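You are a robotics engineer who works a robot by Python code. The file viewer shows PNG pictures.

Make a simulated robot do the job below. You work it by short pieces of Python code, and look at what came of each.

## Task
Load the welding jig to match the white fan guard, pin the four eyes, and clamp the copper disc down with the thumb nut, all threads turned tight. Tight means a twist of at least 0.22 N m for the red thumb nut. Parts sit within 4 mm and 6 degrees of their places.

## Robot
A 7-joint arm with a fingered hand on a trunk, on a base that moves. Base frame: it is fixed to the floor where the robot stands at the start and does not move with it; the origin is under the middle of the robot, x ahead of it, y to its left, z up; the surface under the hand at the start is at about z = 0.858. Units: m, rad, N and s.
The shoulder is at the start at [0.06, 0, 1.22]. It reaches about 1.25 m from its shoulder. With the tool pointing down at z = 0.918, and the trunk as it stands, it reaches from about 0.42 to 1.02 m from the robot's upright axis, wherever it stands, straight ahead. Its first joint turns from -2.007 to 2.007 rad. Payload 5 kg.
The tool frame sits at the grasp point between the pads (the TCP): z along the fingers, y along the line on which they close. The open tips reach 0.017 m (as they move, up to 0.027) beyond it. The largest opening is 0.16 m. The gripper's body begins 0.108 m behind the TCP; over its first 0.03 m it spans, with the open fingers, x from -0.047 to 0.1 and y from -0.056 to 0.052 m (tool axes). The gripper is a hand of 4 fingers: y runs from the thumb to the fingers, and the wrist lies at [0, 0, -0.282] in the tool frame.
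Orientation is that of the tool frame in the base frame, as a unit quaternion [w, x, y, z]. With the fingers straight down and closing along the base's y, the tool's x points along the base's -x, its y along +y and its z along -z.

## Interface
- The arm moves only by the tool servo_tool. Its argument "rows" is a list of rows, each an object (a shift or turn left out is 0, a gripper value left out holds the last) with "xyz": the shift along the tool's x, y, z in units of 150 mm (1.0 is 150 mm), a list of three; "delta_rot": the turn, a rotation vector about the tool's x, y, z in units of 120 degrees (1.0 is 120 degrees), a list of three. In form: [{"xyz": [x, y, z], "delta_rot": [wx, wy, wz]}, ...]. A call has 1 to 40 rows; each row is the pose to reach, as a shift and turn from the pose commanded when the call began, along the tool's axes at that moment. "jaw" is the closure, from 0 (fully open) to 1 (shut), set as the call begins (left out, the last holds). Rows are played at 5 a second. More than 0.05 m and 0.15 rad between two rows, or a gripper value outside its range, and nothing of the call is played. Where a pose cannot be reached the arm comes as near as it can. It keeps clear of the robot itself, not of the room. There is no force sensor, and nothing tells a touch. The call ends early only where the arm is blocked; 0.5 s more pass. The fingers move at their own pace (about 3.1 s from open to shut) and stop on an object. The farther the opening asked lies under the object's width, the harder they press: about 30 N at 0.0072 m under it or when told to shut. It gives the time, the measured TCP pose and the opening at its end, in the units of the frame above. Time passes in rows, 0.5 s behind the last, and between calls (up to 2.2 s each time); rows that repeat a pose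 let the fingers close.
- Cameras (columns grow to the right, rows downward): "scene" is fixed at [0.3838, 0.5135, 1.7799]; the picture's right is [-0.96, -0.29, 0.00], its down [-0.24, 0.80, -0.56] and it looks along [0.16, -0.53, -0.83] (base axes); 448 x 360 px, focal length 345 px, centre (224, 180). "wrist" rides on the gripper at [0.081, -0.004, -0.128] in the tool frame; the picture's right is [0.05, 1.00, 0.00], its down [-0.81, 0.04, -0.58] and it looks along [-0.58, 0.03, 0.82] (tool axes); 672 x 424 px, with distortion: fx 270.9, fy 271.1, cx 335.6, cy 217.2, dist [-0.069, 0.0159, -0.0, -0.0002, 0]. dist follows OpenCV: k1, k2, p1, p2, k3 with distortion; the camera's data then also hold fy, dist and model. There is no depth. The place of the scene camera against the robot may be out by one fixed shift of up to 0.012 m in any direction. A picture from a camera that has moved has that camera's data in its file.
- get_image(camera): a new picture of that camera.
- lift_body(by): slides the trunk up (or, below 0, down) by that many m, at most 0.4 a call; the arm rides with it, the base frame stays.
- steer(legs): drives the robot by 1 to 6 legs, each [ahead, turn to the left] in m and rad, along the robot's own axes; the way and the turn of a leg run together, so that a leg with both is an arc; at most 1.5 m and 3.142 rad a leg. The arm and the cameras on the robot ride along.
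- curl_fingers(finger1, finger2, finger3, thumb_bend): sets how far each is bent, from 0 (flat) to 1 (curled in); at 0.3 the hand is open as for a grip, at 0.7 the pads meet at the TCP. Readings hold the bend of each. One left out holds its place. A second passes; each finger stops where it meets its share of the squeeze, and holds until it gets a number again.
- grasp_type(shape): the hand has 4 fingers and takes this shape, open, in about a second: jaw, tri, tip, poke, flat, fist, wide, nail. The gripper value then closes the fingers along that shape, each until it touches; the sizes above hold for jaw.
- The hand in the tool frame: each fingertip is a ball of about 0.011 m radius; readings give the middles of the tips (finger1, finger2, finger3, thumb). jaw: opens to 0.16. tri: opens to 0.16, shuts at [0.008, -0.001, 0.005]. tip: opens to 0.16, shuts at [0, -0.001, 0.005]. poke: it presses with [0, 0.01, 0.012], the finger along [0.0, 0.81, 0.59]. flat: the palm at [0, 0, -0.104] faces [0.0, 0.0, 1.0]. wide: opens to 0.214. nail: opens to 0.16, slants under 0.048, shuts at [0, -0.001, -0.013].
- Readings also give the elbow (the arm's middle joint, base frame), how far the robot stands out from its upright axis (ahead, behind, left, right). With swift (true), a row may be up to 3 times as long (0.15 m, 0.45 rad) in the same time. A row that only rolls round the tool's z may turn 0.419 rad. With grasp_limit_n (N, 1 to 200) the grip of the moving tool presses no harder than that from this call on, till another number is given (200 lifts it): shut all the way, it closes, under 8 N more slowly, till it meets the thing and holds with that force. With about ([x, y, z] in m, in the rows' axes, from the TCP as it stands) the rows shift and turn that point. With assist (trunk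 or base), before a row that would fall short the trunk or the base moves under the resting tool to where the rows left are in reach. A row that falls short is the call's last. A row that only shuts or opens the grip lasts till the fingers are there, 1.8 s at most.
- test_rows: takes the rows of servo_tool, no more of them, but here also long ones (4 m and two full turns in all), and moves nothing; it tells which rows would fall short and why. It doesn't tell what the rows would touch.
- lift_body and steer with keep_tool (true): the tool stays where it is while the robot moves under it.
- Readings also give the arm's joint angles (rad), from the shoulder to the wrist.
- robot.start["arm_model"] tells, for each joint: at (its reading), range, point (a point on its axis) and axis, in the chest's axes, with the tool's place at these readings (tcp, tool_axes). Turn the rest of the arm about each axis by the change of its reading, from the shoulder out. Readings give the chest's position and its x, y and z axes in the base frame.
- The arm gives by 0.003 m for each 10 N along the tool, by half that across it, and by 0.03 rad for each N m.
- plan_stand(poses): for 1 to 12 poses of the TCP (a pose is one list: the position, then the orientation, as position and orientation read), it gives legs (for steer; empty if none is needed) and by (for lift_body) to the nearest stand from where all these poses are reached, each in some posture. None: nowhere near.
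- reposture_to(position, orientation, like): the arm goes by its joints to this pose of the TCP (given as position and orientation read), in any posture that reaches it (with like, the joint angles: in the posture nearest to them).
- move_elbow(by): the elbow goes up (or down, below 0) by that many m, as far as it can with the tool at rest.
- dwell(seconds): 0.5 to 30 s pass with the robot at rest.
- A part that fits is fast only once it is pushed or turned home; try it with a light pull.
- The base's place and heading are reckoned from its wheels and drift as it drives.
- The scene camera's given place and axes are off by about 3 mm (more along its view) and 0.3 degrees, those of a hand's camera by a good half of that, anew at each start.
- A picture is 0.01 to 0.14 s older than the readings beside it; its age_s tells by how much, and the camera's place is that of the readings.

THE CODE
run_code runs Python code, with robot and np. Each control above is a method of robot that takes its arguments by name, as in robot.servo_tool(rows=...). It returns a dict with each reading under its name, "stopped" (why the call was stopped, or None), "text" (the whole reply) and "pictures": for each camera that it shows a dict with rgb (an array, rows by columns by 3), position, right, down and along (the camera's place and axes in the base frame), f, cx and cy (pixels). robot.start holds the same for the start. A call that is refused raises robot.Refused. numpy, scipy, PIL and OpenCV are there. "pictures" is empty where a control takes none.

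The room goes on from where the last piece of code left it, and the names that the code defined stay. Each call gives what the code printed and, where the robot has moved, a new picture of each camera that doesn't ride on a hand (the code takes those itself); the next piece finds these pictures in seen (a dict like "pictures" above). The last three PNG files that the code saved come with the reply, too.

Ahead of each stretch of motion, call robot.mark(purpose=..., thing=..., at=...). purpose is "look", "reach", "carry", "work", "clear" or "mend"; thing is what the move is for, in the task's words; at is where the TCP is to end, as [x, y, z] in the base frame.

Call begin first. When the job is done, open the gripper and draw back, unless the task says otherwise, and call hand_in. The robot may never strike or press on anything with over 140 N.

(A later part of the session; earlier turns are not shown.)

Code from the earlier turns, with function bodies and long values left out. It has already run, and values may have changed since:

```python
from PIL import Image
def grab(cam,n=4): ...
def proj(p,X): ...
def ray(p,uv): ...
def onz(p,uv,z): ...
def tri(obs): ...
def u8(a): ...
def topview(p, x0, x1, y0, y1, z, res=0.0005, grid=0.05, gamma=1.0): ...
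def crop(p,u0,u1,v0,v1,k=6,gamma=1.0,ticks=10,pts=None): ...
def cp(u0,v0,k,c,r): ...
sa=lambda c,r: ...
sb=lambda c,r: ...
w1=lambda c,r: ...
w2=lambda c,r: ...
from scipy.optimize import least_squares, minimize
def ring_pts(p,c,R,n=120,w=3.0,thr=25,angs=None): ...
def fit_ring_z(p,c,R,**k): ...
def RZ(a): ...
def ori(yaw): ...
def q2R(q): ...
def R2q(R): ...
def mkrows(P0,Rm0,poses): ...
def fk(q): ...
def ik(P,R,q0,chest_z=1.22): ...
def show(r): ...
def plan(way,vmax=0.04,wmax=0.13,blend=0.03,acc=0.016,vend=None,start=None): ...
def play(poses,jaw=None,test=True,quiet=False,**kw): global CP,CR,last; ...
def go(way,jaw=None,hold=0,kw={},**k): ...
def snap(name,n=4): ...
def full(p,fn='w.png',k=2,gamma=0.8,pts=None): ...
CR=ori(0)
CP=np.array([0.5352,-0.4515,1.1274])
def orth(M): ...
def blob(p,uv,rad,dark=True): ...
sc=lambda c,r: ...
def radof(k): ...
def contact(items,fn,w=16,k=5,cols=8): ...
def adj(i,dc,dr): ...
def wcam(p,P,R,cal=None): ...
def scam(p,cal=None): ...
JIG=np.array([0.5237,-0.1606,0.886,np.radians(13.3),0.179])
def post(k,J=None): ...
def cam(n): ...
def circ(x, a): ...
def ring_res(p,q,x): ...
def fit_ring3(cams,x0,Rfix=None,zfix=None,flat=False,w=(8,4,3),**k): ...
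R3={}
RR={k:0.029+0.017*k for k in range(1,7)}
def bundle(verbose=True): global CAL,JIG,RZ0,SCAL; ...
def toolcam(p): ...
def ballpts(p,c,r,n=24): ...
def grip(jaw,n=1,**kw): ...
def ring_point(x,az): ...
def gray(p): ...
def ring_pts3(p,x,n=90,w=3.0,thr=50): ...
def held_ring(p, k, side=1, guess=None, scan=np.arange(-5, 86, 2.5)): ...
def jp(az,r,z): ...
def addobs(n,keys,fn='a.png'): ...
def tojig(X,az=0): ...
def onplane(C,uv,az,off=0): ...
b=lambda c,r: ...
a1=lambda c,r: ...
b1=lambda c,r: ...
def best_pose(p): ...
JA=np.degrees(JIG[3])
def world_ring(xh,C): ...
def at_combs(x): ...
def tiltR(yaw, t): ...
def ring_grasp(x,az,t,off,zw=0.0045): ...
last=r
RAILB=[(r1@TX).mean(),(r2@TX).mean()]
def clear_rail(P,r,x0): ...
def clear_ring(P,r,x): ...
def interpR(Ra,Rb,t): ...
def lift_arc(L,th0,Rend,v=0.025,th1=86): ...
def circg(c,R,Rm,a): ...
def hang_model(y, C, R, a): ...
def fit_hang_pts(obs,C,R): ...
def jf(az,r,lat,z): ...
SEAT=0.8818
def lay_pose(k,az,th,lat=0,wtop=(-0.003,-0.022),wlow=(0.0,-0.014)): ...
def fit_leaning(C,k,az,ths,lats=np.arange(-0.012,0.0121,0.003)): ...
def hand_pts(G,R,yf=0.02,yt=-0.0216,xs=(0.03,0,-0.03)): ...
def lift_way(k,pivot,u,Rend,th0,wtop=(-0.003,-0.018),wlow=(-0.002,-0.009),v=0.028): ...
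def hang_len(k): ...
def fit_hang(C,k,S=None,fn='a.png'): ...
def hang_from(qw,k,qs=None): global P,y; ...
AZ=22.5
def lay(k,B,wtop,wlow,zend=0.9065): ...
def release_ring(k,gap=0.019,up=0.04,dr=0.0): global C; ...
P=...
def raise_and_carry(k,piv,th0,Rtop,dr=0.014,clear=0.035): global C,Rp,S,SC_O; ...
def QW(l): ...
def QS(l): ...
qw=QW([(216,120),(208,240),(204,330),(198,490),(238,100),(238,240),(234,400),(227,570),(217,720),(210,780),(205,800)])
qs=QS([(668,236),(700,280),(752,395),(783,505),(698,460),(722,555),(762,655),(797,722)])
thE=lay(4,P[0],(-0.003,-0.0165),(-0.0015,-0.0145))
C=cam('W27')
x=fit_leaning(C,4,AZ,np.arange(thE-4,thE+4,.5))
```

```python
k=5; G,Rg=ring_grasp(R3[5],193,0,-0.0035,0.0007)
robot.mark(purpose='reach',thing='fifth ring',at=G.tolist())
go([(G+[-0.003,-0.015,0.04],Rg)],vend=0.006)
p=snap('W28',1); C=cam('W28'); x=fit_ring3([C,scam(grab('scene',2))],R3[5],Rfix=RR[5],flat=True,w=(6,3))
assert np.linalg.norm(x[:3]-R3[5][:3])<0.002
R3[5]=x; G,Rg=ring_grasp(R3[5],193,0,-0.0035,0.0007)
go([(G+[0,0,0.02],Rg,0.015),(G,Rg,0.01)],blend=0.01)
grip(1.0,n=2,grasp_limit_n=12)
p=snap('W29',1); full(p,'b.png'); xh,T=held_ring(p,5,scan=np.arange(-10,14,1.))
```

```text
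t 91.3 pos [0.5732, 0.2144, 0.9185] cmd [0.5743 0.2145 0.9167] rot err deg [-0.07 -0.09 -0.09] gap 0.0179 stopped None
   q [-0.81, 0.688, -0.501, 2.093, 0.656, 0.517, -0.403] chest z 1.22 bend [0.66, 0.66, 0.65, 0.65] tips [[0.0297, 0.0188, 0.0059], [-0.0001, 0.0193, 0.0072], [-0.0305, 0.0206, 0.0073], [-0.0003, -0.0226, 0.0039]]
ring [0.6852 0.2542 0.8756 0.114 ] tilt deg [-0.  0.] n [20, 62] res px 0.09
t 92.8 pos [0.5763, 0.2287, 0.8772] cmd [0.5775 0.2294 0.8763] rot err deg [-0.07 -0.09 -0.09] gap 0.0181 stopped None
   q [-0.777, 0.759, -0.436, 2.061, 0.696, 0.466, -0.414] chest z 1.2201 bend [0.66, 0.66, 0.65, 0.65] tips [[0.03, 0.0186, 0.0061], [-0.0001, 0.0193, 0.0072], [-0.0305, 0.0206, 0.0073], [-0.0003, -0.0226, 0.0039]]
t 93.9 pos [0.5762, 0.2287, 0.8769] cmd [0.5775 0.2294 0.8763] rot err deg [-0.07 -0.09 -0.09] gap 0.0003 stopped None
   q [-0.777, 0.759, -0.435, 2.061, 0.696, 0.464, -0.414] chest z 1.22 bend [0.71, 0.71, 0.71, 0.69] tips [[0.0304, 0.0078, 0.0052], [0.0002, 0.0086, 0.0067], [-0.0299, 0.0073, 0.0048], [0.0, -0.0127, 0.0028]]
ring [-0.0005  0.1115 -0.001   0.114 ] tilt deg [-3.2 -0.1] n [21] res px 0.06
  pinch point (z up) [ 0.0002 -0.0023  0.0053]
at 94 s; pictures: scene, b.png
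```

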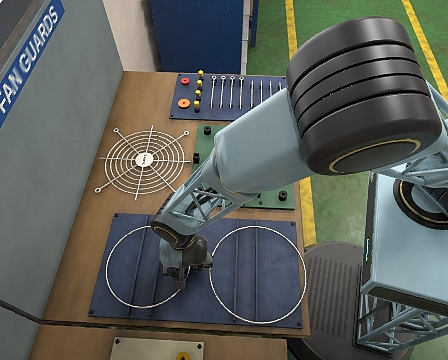

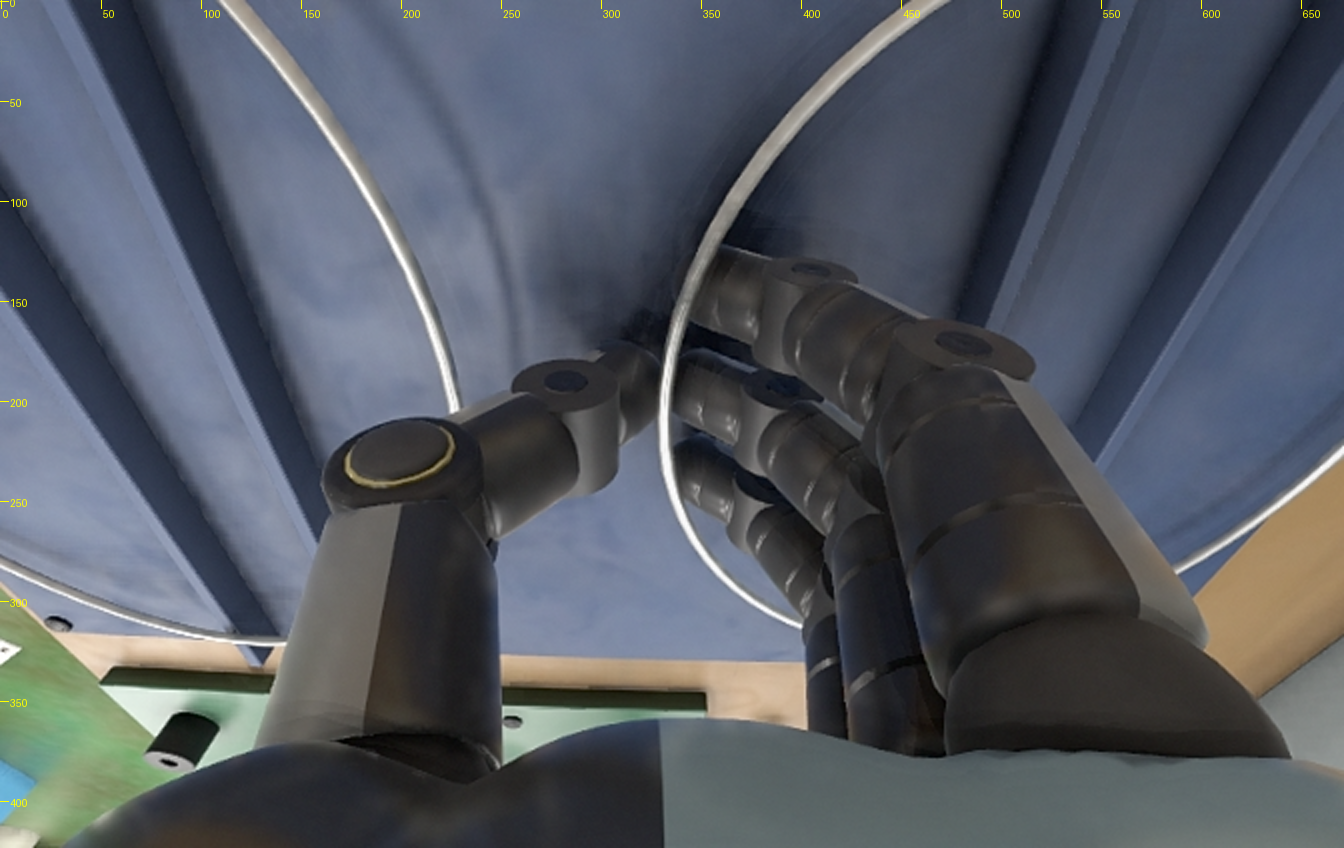

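```python
u=CR[:,1].copy(); piv=R3[5][:3]+u*(RR[5]+0.001); piv[2]=0.860
robot.mark(purpose='carry',thing='fifth ring',at=jp(202.5,RR[5],0.907).tolist())
raise_and_carry(5,piv,5.5,CR.copy(),dr=0.009,clear=0.04)
```

```text
t 100.6 pos [0.6276, -0.0862, 1.123] cmd [ 0.6276 -0.087   1.1228] rot err deg [-0.15  0.21 -0.2 ] gap 0.0001 stopped None
   q [-0.415, 0.401, -0.688, 1.97, 0.325, 0.881, -1.061] chest z 1.2197 bend [0.73, 0.7, 0.74, 0.7] tips [[0.0309, 0.0001, 0.0045], [-0.001, 0.0088, 0.0085], [-0.0296, -0.0003, 0.0041], [0.0, -0.0087, 0.003]]
at 101 s; pictures: scene, a.png
```

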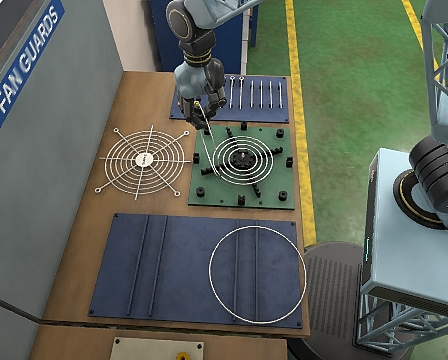

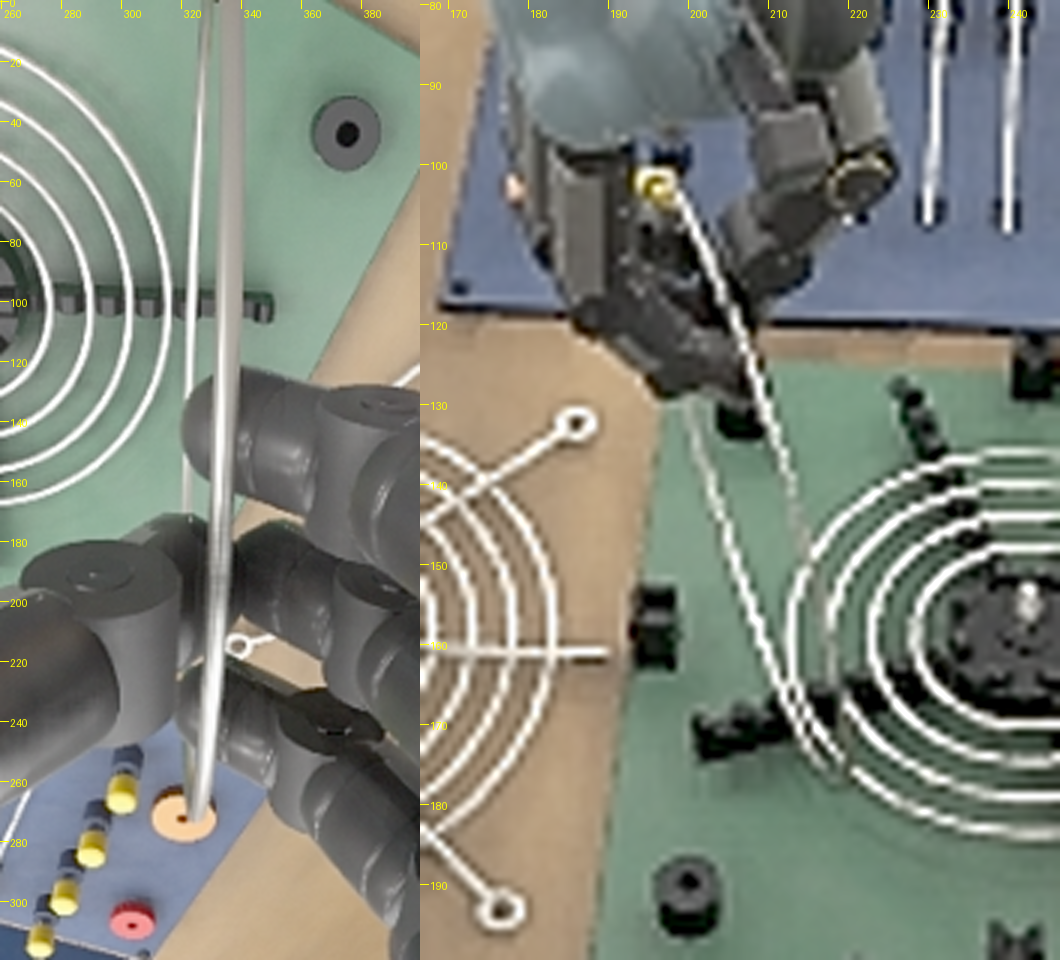

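```python
qw=QW([(205,30),(199,120),(194,240),(191,330),(187,490),(232,40),(231,240),(226,400),(219,570),(210,720),(203,790),(197,818)])
qs=QS([(685,208),(720,290),(762,400),(791,485),(696,440),(728,545),(765,655),(805,735),(835,770)])
hang_from(qw,5,qs)
```

```text
[-0.0019 -0.0024 -0.0135 -0.058  -0.0061] [ 0.7  0.7  0.1  0.2  0.3  0.2  0.4  0.   0.   0.2  0.   0.7  0.   0.2
  0.5  1.1  0.4  0.4  0.8  0.4  2.2 -1.9 -0.1 -0.5]
bottom in jig frame [ 0.1078 -0.0015  0.9088] TCP [1.2340e-01 3.0000e-04 1.1229e+00]
at 101 s; pictures: a.png
```

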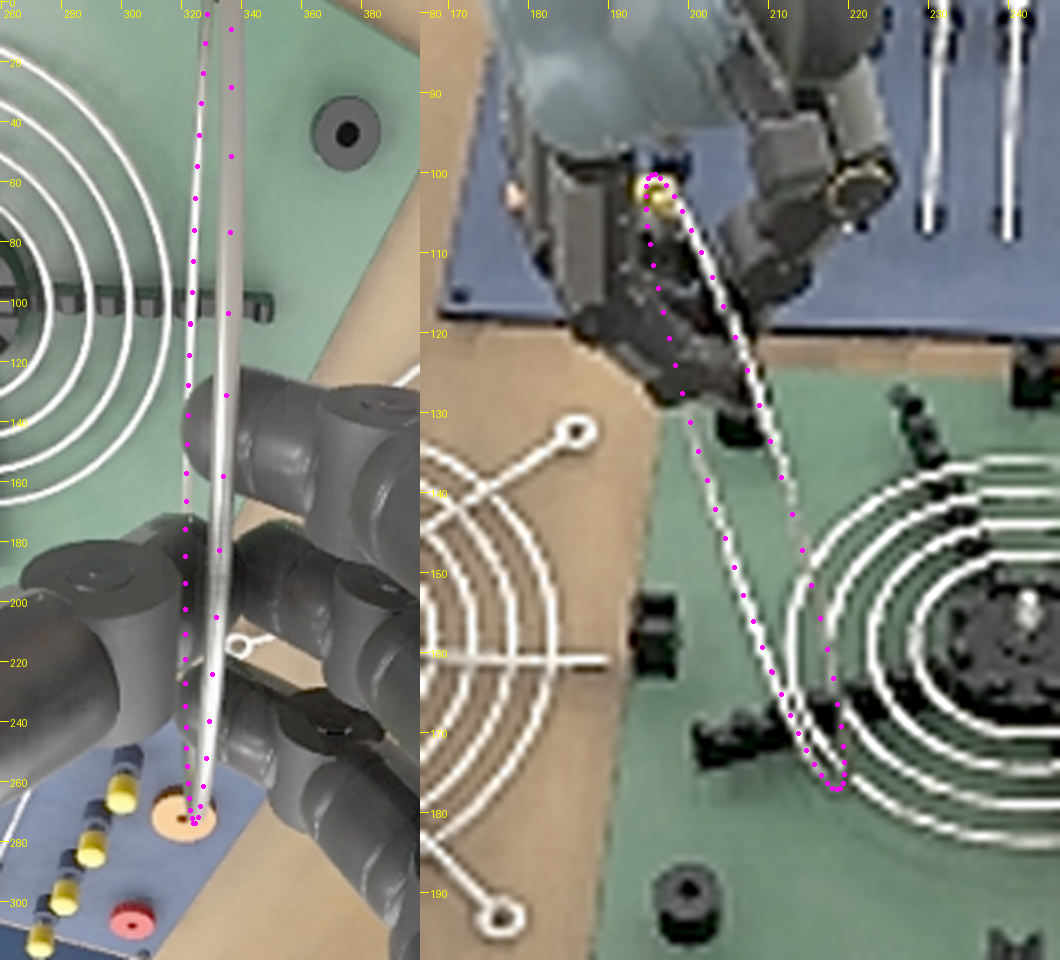

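```python
B=P[0]+RZ(JA+AZ)@[0,0.0013,0]
thE=lay(5,B,(-0.003,-0.0155),(-0.0015,-0.014))
p=snap('W30',1); C=cam('W30'); x=fit_leaning(C,5,AZ,np.arange(thE-3,thE+3,.5))
full(C,gamma=0.6,pts=proj(C,circ(x,np.linspace(0,6.28,30))))
```

```text
T1 [1.2920e-01 2.0000e-04 1.0958e+00] arc start [1.1700e-01 2.0000e-04 1.0943e+00] end 9.783563612716522 [-0.1091 -0.      0.9065]
t 105.7 pos [0.4378, -0.2231, 0.9052] cmd [ 0.4388 -0.2221  0.9065] rot err deg [ 0.   0.  -0.1] gap 0.0001 stopped None
   q [0.222, 0.564, -0.347, 2.375, 0.689, 0.291, -1.806] chest z 1.22 bend [0.72, 0.7, 0.72, 0.7] tips [[0.0303, 0.0034, 0.005], [0.0002, 0.0096, 0.0075], [-0.0292, 0.0039, 0.0047], [-0.0008, -0.0079, 0.0026]]
ring [ 0.5297 -0.1578  0.8992  0.114 ] tilt deg [-5.2  6.8] n [33] res px 0.11
  centre [ 2.100e-03 -6.000e-04  8.992e-01] low [0.1148 0.0032 0.8821] high [-0.1105 -0.0042  0.9163] high in tool [-0.0043 -0.0008 -0.0096]
  combs {22.5: (0.9, 0.8), 112.5: (-0.7, 17.7), -157.5: (-3.4, 35.0), -67.5: (0.6, 18.8)}
at 106 s; pictures: scene, w.png
```

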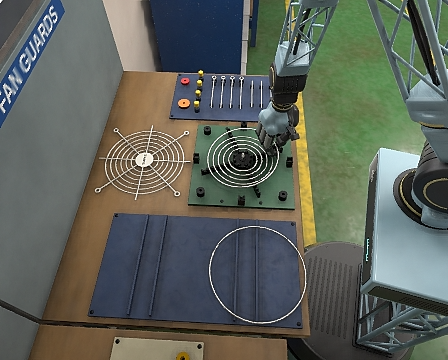

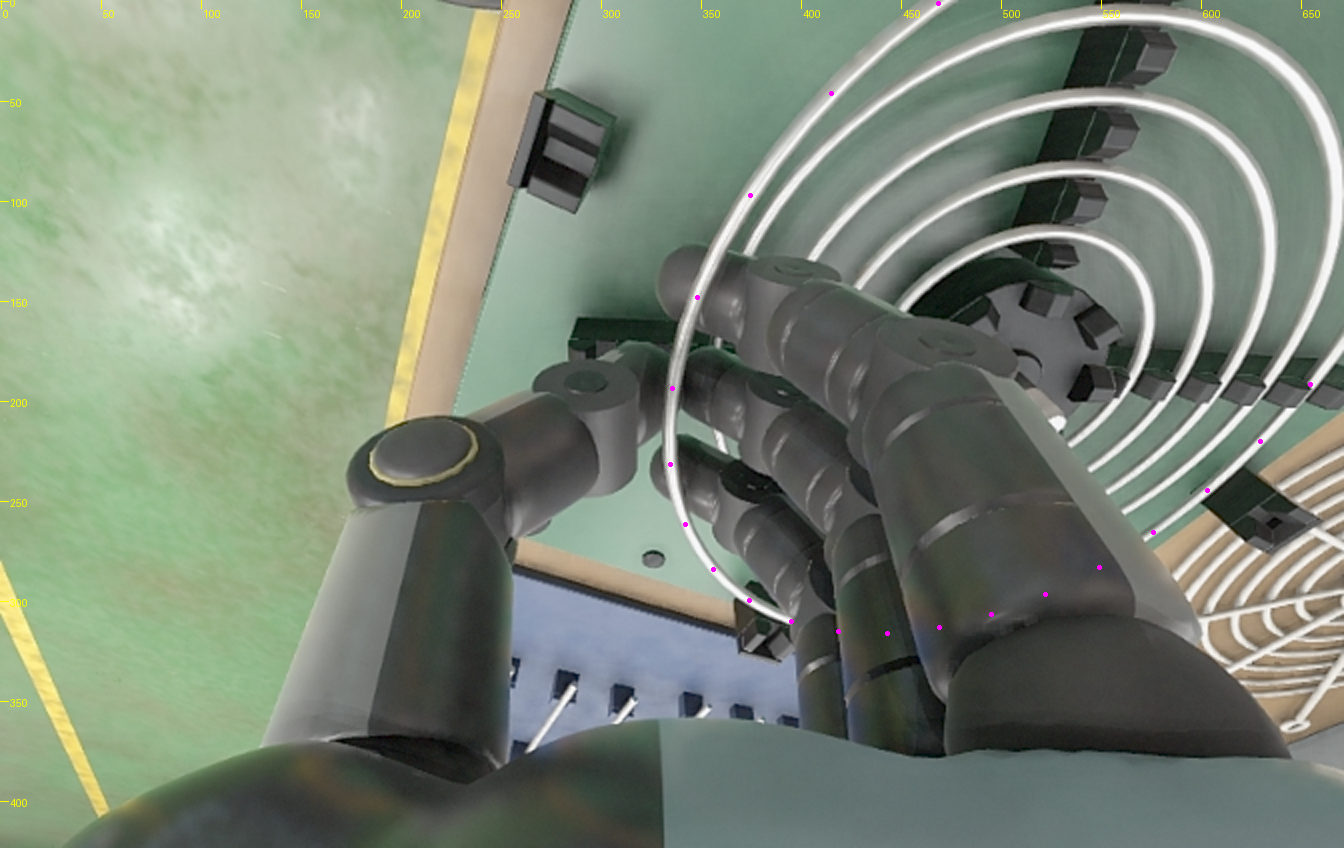

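```python
release_ring(5,gap=0.017,dr=-0.0015)
S=scam(grab('scene',4)); print(fit_ring3([S],R3[6],Rfix=RR[6])-R3[6])
def ik_ok(way,**k):
    t=robot.test_rows(rows=mkrows(CP,CR,plan(way,**k)[:40]))['text']; return t.split('\n')[0][:200]
for az in (-24,-15,0,13,40,50):
    G,Rg=ring_grasp(R3[6],az,0,-0.0035,-0.002); P,r=hand_pts(G,Rg,0.018,-0.021)
    print(az,G.round(4),np.round([clear_rail(P,r,RAILB[1]),clear_ring(P,r,R3[6]),(P[:,2]-r).min()-0.858],4))
```

```text
t 108.3 pos [0.4379, -0.2224, 0.9471] cmd [ 0.4376 -0.223   0.9465] rot err deg [-0.05 -0.1  -0.1 ] gap 0.0162 stopped None
   q [0.113, 0.49, -0.475, 2.381, 0.623, 0.382, -1.745] chest z 1.2202 bend [0.66, 0.66, 0.66, 0.66] tips [[0.0307, 0.0191, 0.006], [-0.0004, 0.0192, 0.0055], [-0.0298, 0.0186, 0.0061], [-0.0002, -0.0211, 0.0054]]
ring [ 0.529  -0.1587  0.8802  0.046 ] tilt deg [-0.1 -0.6] n [33] res px 0.02
1 {22.5: (1.1, -0.7), 112.5: (-0.9, -1.4), -157.5: (-1.1, -1.4), -67.5: (0.9, -0.7)}
ring [ 0.5291 -0.1588  0.8812  0.063 ] tilt deg [-0.2 -0.3] n [38] res px 0.04
2 {22.5: (1.1, 0.0), 112.5: (-1.0, -0.5), -157.5: (-1.1, -0.2), -67.5: (1.0, 0.3)}
ring [ 0.5289 -0.1588  0.8815  0.08  ] tilt deg [-0. -0.] n [46] res px 0.06
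3 {22.5: (0.9, 0.2), 112.5: (-1.0, 0.2), -157.5: (-1.0, 0.2), -67.5: (1.0, 0.3)}
ring [ 0.5286 -0.1592  0.8818  0.097 ] tilt deg [-0.1  0.1] n [51] res px 0.05
4 {22.5: (0.4, 0.3), 112.5: (-1.0, 0.5), -157.5: (-0.5, 0.7), -67.5: (1.0, 0.5)}
ring [ 0.5286 -0.1592  0.8815  0.114 ] tilt deg [0.1 0. ] n [46] res px 0.04
5 {22.5: (0.4, 0.3), 112.5: (-1.0, 0.4), -157.5: (-0.4, 0.2), -67.5: (1.0, 0.1)}
ring [0.3935 0.1892 0.8722 0.131 ] tilt deg [-0.2 -5.9] n [88] res px 0.07
[-5.72535652e-05 -1.85897467e-04 -6.69533253e-04  1.58364918e-07
 -1.58135443e-03  5.07936627e-03]
-24 [0.5093 0.1375 0.884 ] [-0.0022  0.004   0.0087]
-15 [0.516  0.1564 0.8847] [0.007  0.004  0.0094]
0 [0.5203 0.1894 0.8851] [0.0179 0.004  0.0098]
13 [0.517  0.2181 0.8847] [0.0247 0.004  0.0094]
40 [0.4907 0.2714 0.8816] [0.0059 0.004  0.0063]
50 [0.475  0.2871 0.8798] [-0.0046  0.004   0.0045]
at 108 s; pictures: scene, w.png
```

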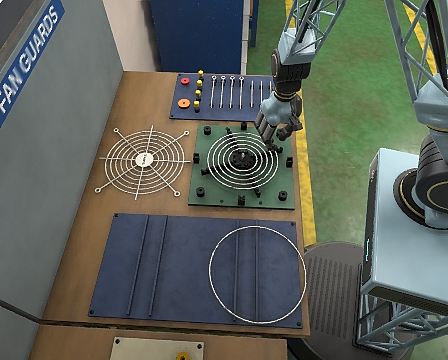

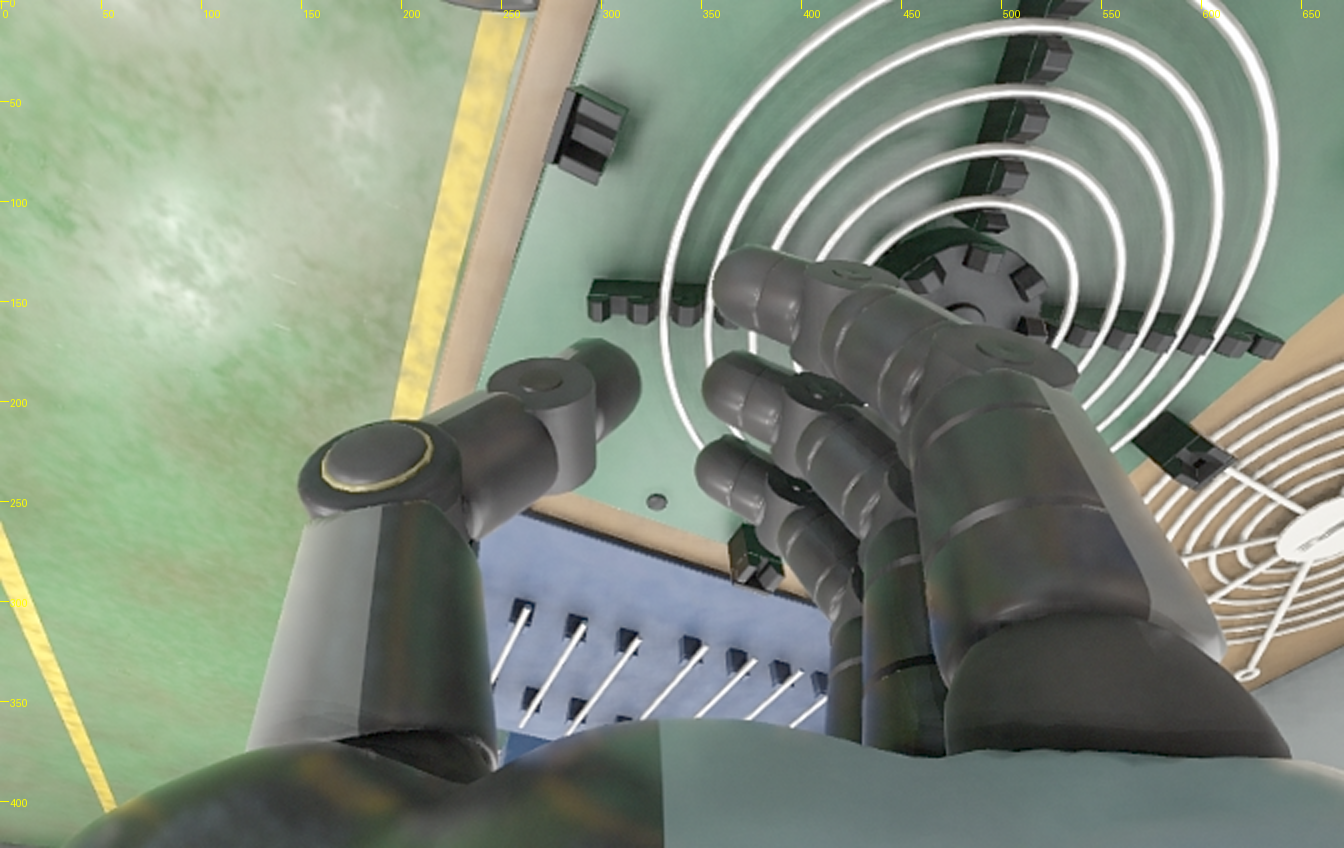

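```python
k=6; G,Rg=ring_grasp(R3[6],36,0,-0.0035,-0.001)
robot.mark(purpose='reach',thing='largest ring',at=G.tolist())
go([(np.array([0.48,0.02,0.955]),ori(-144)),(G+[0,-0.012,0.04],Rg)],blend=0.15,vend=0.006,wmax=0.14)
p=snap('W31',1); C=cam('W31'); x=fit_ring3([C,scam(grab('scene',2))],R3[6],Rfix=RR[6],w=(6,3)); print(ring_point(x,36)-ring_point(R3[6],36))
assert np.linalg.norm(ring_point(x,36)-ring_point(R3[6],36))<0.003
R3[6]=x; G,Rg=ring_grasp(R3[6],36,0,-0.0035,-0.001)
go([(G+[0,0,0.02],Rg,0.015),(G,Rg,0.01)],blend=0.01)
grip(1.0,n=2,grasp_limit_n=12)
p=snap('W32',1); full(p,'b.png'); xh,T=held_ring(p,6,scan=np.arange(-4,14,1.))
```

```text
t 113.7 pos [0.4957, 0.2526, 0.9234] cmd [0.4961 0.2523 0.9232] rot err deg [-0.15 -0.05 -0.  ] gap 0.0162 stopped None
   q [-1.374, 0.906, -1.051, 2.225, 1.215, 0.812, 1.988] chest z 1.2194 bend [0.66, 0.66, 0.66, 0.66] tips [[0.0307, 0.0191, 0.006], [-0.0004, 0.0192, 0.0055], [-0.0298, 0.0186, 0.0061], [-0.0002, -0.0211, 0.0054]]
ring [0.3939 0.1896 0.874  0.131 ] tilt deg [-0.3 -6.3] n [18, 40] res px 0.12
[0.00035314 0.00021959 0.00109687]
t 115.0 pos [0.4969, 0.2639, 0.8843] cmd [0.4965 0.2646 0.8843] rot err deg [-0.1  -0.2   0.25] gap 0.0162 stopped None
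   q [-1.344, 0.965, -0.976, 2.201, 1.302, 0.78, 1.955] chest z 1.222 bend [0.66, 0.66, 0.66, 0.66] tips [[0.0307, 0.0191, 0.006], [-0.0004, 0.0192, 0.0055], [-0.0298, 0.0186, 0.0061], [-0.0002, -0.0211, 0.0054]]
t 116.4 pos [0.4968, 0.2638, 0.884] cmd [0.4965 0.2646 0.8843] rot err deg [-0.21 -0.15  0.25] gap 0.0 stopped None
   q [-1.342, 0.967, -0.974, 2.201, 1.304, 0.78, 1.955] chest z 1.2219 bend [0.73, 0.7, 0.72, 0.71] tips [[0.0305, 0.0035, 0.0038], [0.0005, 0.0114, 0.0064], [-0.0303, 0.0074, 0.0034], [-0.0002, -0.0088, 0.0033]]
ring [ 0.042  -0.0505  0.1297  0.131 ] tilt deg [ 94.4 -36.3] n [0] res px 0.0
  pinch point (z up) [ 0.0033 -0.0105  0.011 ]
at 116 s; pictures: scene, b.png
```

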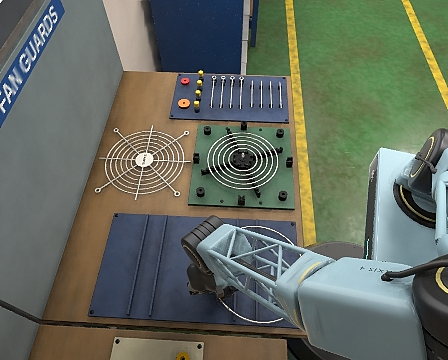

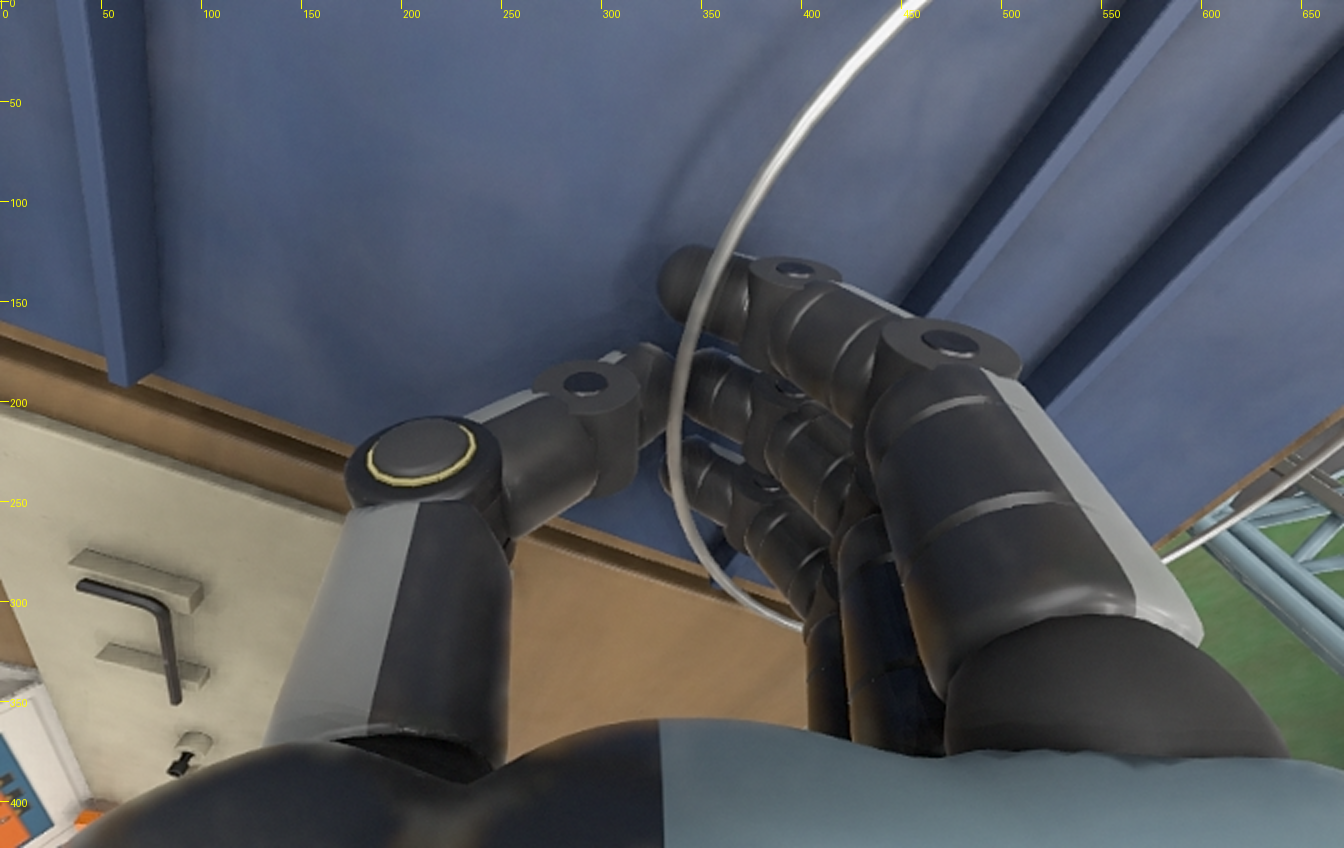

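```python
print(last['elbow'])
u=CR[:,1].copy(); P0=CP.copy(); AZ=-157.5; Rp=ori(JA+AZ-90); k=6
way=[]
for th in np.linspace(7,90,10)[1:]:
    t=np.radians(th); s=0.262-0.107*(th/90)**2-0.262*np.cos(t); w=0.010+0.002*np.sin(t)**2
    way.append((np.r_[P0[:2]+u[:2]*s,0.860+0.262*np.sin(t)-w+0.006*np.sin(t)**8],CR.copy(),0.028))
top=way[-1][0]; H=jp(AZ,RR[k]+0.013,SEAT+hang_len(k)+0.026); print(top,H)
way+=[(top+[0.002,-0.003,0.03],CR.copy(),0.02),(np.r_[top[:2]+[0.02,-0.06],H[2]+0.006],Rp,0.03),(np.array([0.425,-0.05,H[2]+0.006]),Rp,0.035),(H,Rp,0.035)]
robot.mark(purpose='carry',thing='largest ring',at=jp(22.5,RR[6],0.907).tolist())
go(way,acc=0.006,vmax=0.035,blend=0.06); print(last['elbow'])
def hang_pics(k):
    global C,S,SC_O
    p=snap('H%d'%k,1); C=cam('H%d'%k); S=scam(grab('scene',1))
    P=hang_model([0,-0.003,hang_len(k)-2*RR[k],-0.06,0],C,RR[k],np.linspace(0,6.28,50)); c0=proj(S,P).mean(0).astype(int)
    SC_O=(c0[0]-40,max(c0[1]-60,0))
    I=crop(C,260,400,0,320,k=3,gamma=0.6,ticks=20); J=crop(S,SC_O[0],SC_O[0]+80,SC_O[1],SC_O[1]+120,k=8,gamma=0.7)
    K=Image.new('RGB',(I.width+J.width,max(I.height,J.height))); K.paste(I,(0,0)); K.paste(J,(I.width,0)); K.save('a.png')
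hang_pics(6)
```

```text
[0.1912, 0.4067, 1.4854]
[0.37105286 0.17345316 1.116     ] [ 0.41049891 -0.2423849   1.15743965]
t 124.8 pos [0.4096, -0.2423, 1.1589] cmd [ 0.4105 -0.2424  1.1574] rot err deg [-0.31  0.16  0.16] gap 0.0 stopped None
   q [-0.744, 0.665, -1.719, 2.285, 0.747, 1.107, 1.112] chest z 1.22 bend [0.73, 0.69, 0.72, 0.71] tips [[0.0303, 0.0013, 0.0042], [-0.0007, 0.0114, 0.0059], [-0.0307, 0.0058, 0.0042], [0.0004, -0.0068, 0.0017]]
[0.3135, 0.1737, 1.6178]
at 125 s; pictures: scene, a.png
```

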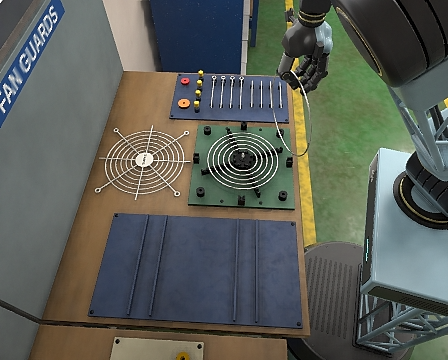

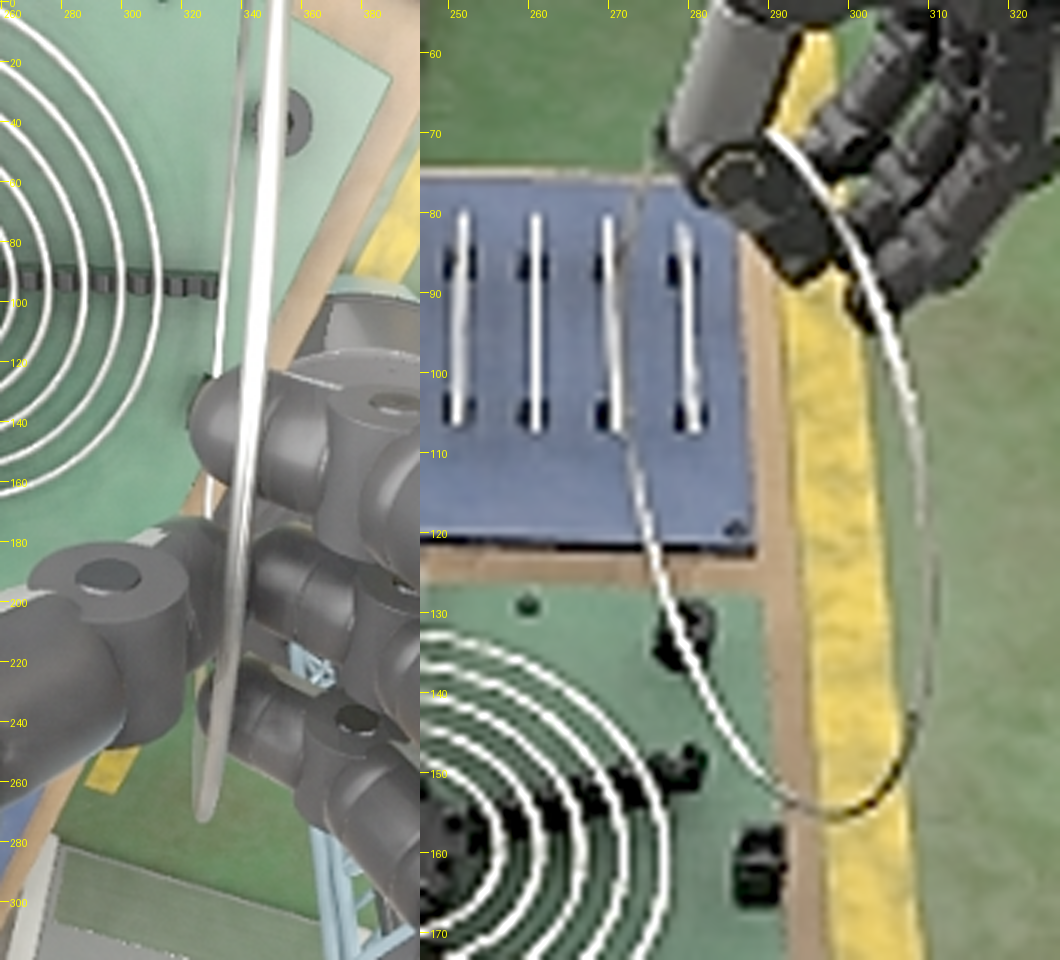

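```python
qw=QW([(244,30),(236,120),(228,240),(221,330),(210,490),(281,30),(271,160),(260,300),(248,450),(236,600),(222,720),(211,790),(204,818)])
qs=QS([(785,145),(845,220),(890,335),(918,450),(933,600),(905,760),(835,815),(765,775),(700,680),(655,555),(628,440),(634,210)])
hang_from(qw,6,qs)
```

```text
[ 0.0056  0.0005 -0.0132 -0.0062 -0.0292] [ 1.   0.8  0.6  0.5  0.3  1.4  0.1  0.8  0.7  0.7  0.2  0.4  0.8  0.4
  0.9  0.2  0.1  0.5  0.6  0.1  0.6  0.1  0.3  0.5  0.2 -0.2 -0.4  1.4]
bottom in jig frame [0.1437 0.0049 0.9088] TCP [ 1.4490e-01 -8.0000e-04  1.1576e+00]
at 125 s; pictures: a.png
```

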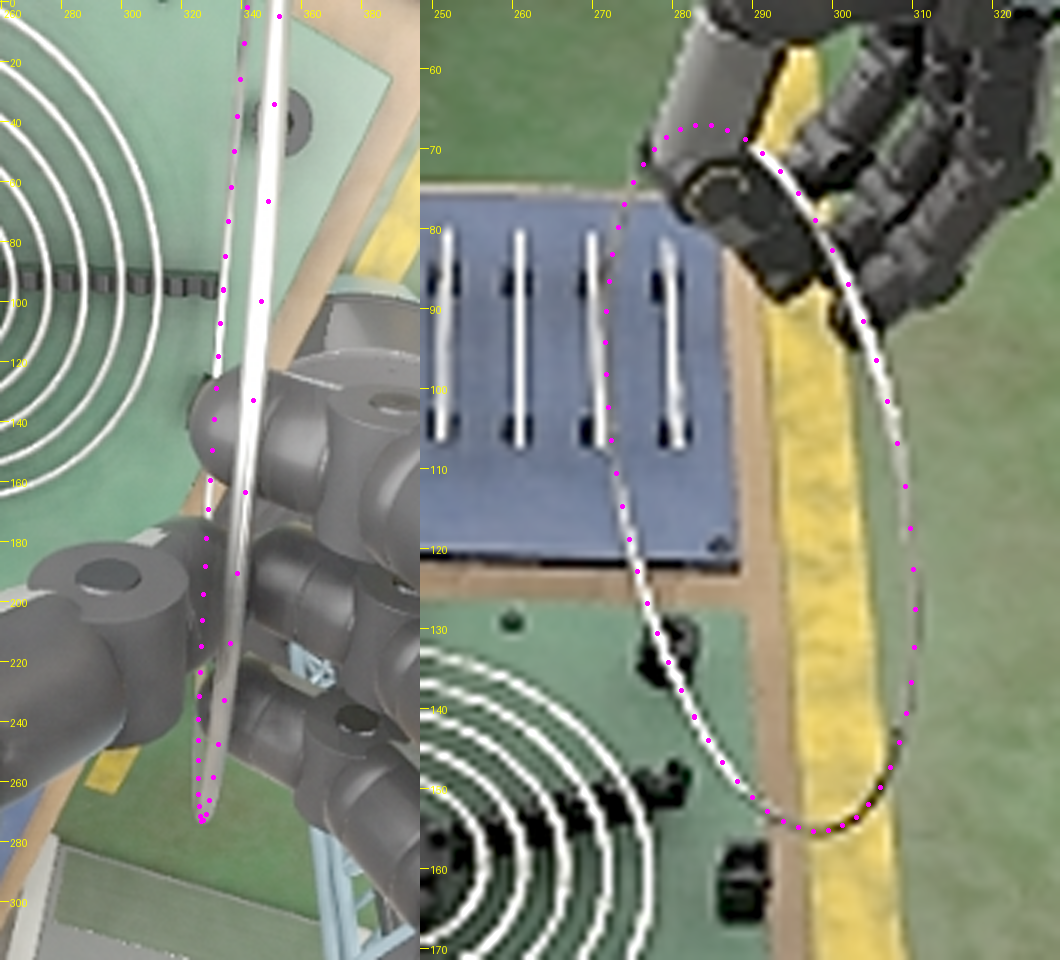

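```python
d=np.array([RR[6],0.0008,SEAT])-tojig(P[0],AZ); T1=CP+RZ(JA+AZ)@d; lat=tojig(T1,AZ)[1]; wtop,wlow=(-0.002,-0.015),(-0.0015,-0.011); zend=0.9065
thE=8.0
for i in range(4): thE+=np.degrees((zend-lay_pose(6,AZ,thE,0,wtop,wlow)[2])/(2*RR[6]))
print(tojig(T1,AZ),thE)
Ta=T1+[0,0,0.016]; ps=[(CP+(Ta-CP)*t,Rp) for t in (0.12,0.32,0.55,0.78,0.95)]
way=[(T1+[0,0,-0.001],Rp,0.0045)]+[(lay_pose(6,AZ,th,lat*(1-0.3*i/13),wtop,wlow),Rp,0.012 if i==0 else 0.03) for i,th in enumerate(np.linspace(88,thE,14))]
play(ps+plan(way,acc=0.006,blend=0.008,start=(Ta,Rp))); print(last['elbow'])
p=snap('W33',1); C=cam('W33'); x=fit_leaning(C,6,AZ,np.arange(thE-2,thE+2.1,.5))
full(C,gamma=0.6,pts=proj(C,circ(x,np.linspace(0,6.28,30))))
```

```text
[ 0.1313 -0.0041  1.1304] 7.847922291069091
t 130.6 pos [0.6289, -0.0823, 0.9067] cmd [ 0.6292 -0.0823  0.9065] rot err deg [0. 0. 0.] gap 0.0 stopped None
   q [-0.681, 1.075, -1.101, 2.044, 1.271, 0.963, 1.374] chest z 1.2205 bend [0.73, 0.69, 0.72, 0.7] tips [[0.0298, 0.0024, 0.0056], [0.0, 0.0124, 0.008], [-0.0301, 0.004, 0.0037], [0.0003, -0.0054, 0.0032]]
[0.4332, 0.2522, 1.443]
ring [ 0.6851 -0.2723  1.0172  0.131 ] tilt deg [  8.8 -26.9] n [0] res px 0.0
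  centre [-0.0619  0.1841  1.0172] low [0.0481 0.1496 0.9551] high [-0.1719  0.219   1.0793] high in tool [ 0.2221 -0.0455 -0.1727]
  combs {22.5: (7.2, 147.2), 112.5: (7.2, 147.2), -157.5: (25.1, 73.8), -67.5: (-51.5, 87.1)}
at 131 s; pictures: scene, w.png
```

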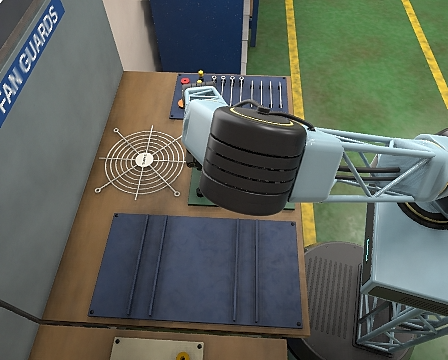

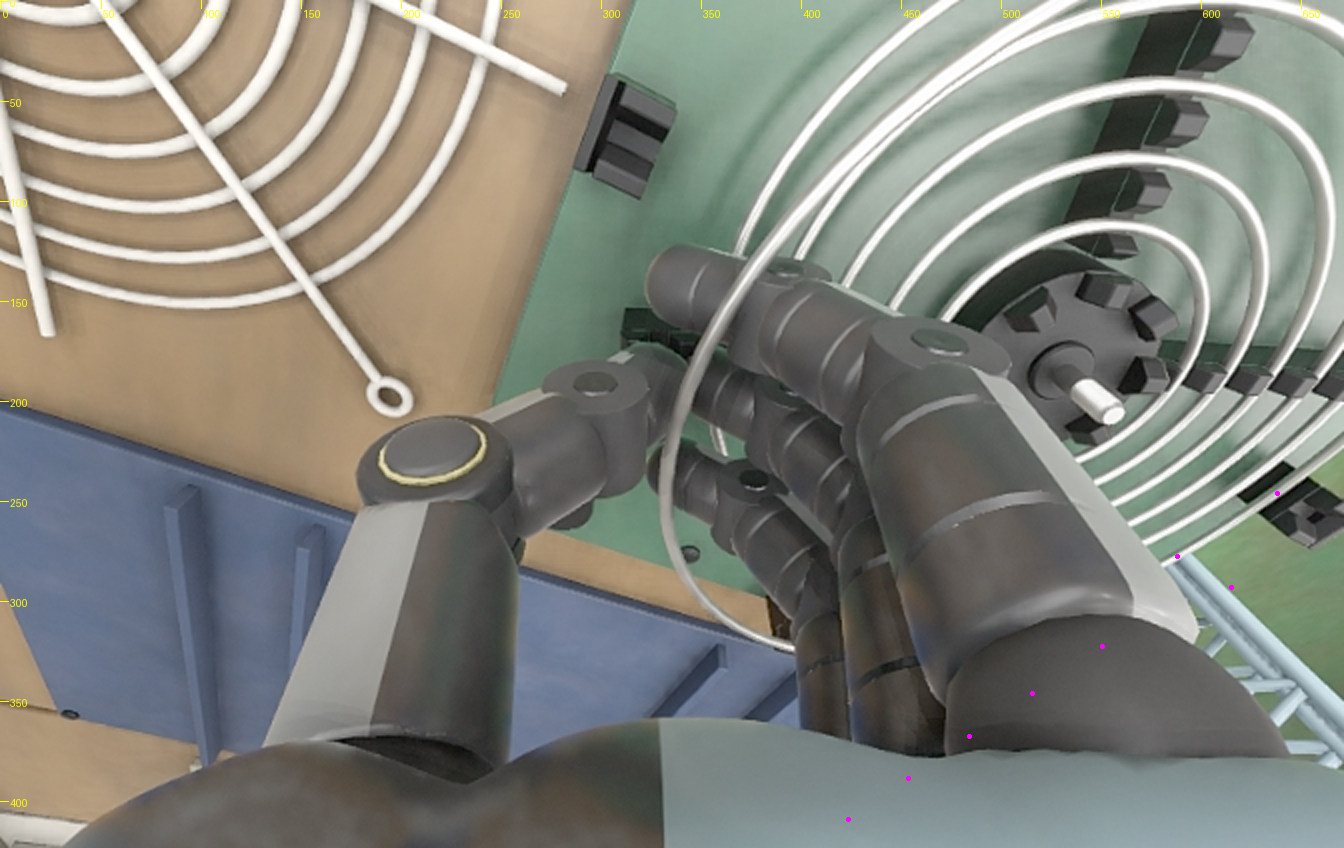

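```python
pts=np.vstack([proj(C,circ(np.r_[JIG[:2],SEAT,RR[j],0,0],np.linspace(0,6.28,120))) for j in (4,5,6)])
crop(C,300,672,0,340,k=4,gamma=0.7,ticks=20,pts=pts).save('a.png')
```

```text
at 131 s; pictures: a.png
```

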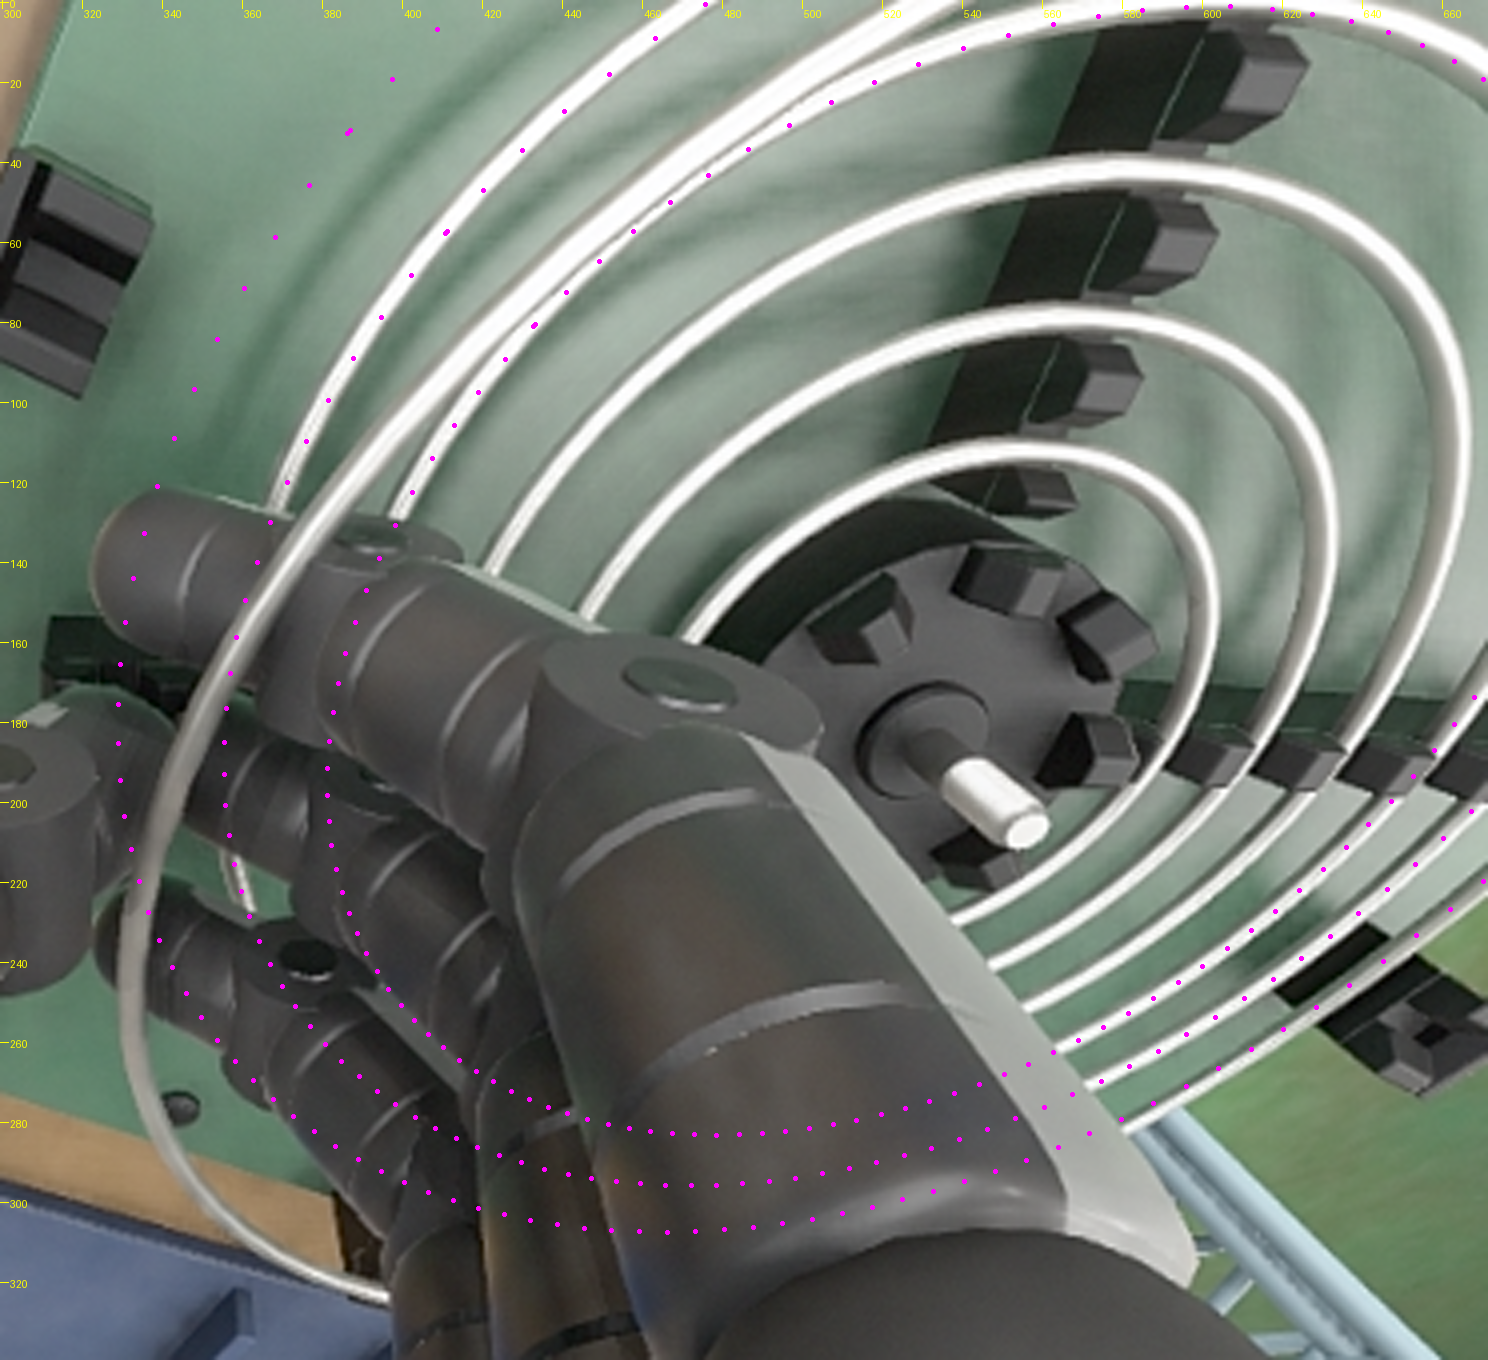

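```python
q=np.array([cp(300,0,4,*u) for u in [(905,5),(800,72),(700,148),(600,228),(500,322),(400,430),(330,510),(265,600),(205,705),(165,795),(140,890),(133,970),(141,1060),(166,1130),(215,1205),(290,1262),(380,1294),(1135,1126),(1250,1052),(1400,952),(1480,888)]])
t=np.radians(8); ax=RZ(JA+AZ)@[0,1,0]*t; x0=np.r_[jf(AZ,0.001,0,SEAT+0.018),RR[6],ax[:2]]
r=least_squares(lambda y:np.r_[ring_res(C,q,y),(y[3]-RR[6])/1e-5],x0,x_scale=1e-3); x=r.x; print(r.fun.round(1))
def report(x,az):
    P=circ(x,np.linspace(0,2*np.pi,1440)); Q=np.array([RZ(-JA-az)@(X-[JIG[0],JIG[1],0]) for X in P])
    print('  centre',tojig(x[:3],az),'low',Q[Q[:,2].argmin()].round(4),'high',Q[Q[:,2].argmax()].round(4)); print('  combs',at_combs(x))
report(x,AZ); Pt=(circ(x,np.linspace(0,2*np.pi,1440))-C['P'])@C['R']
for xx in (-0.03,0,0.03):
    m=Pt[Pt[:,1]<0.05]; print(m[abs(m[:,0]-xx).argmin()].round(4))
```

```text
[ 0.9  0.5 -0.4 -0.5 -0.9 -1.1 -0.1  0.5  0.7  1.1  0.6 -0.2 -0.6 -1.
 -0.1  0.5  0.4  0.4 -0.4  0.  -0.2 -0. ]
  centre [ 0.0022 -0.021   0.8999] low [ 0.1065 -0.0967  0.8769] high [-0.1024  0.0545  0.9229]
  combs {22.5: (-5.5, 39.3), 112.5: (20.3, 5.3), -157.5: (-0.6, 2.3), -67.5: (-21.8, 32.6)}
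[-0.0301 -0.0003 -0.0109]
[-0.      0.0008 -0.0138]
[ 0.0302  0.0091 -0.0158]
at 131 s; pictures: none, as the robot has not moved
```

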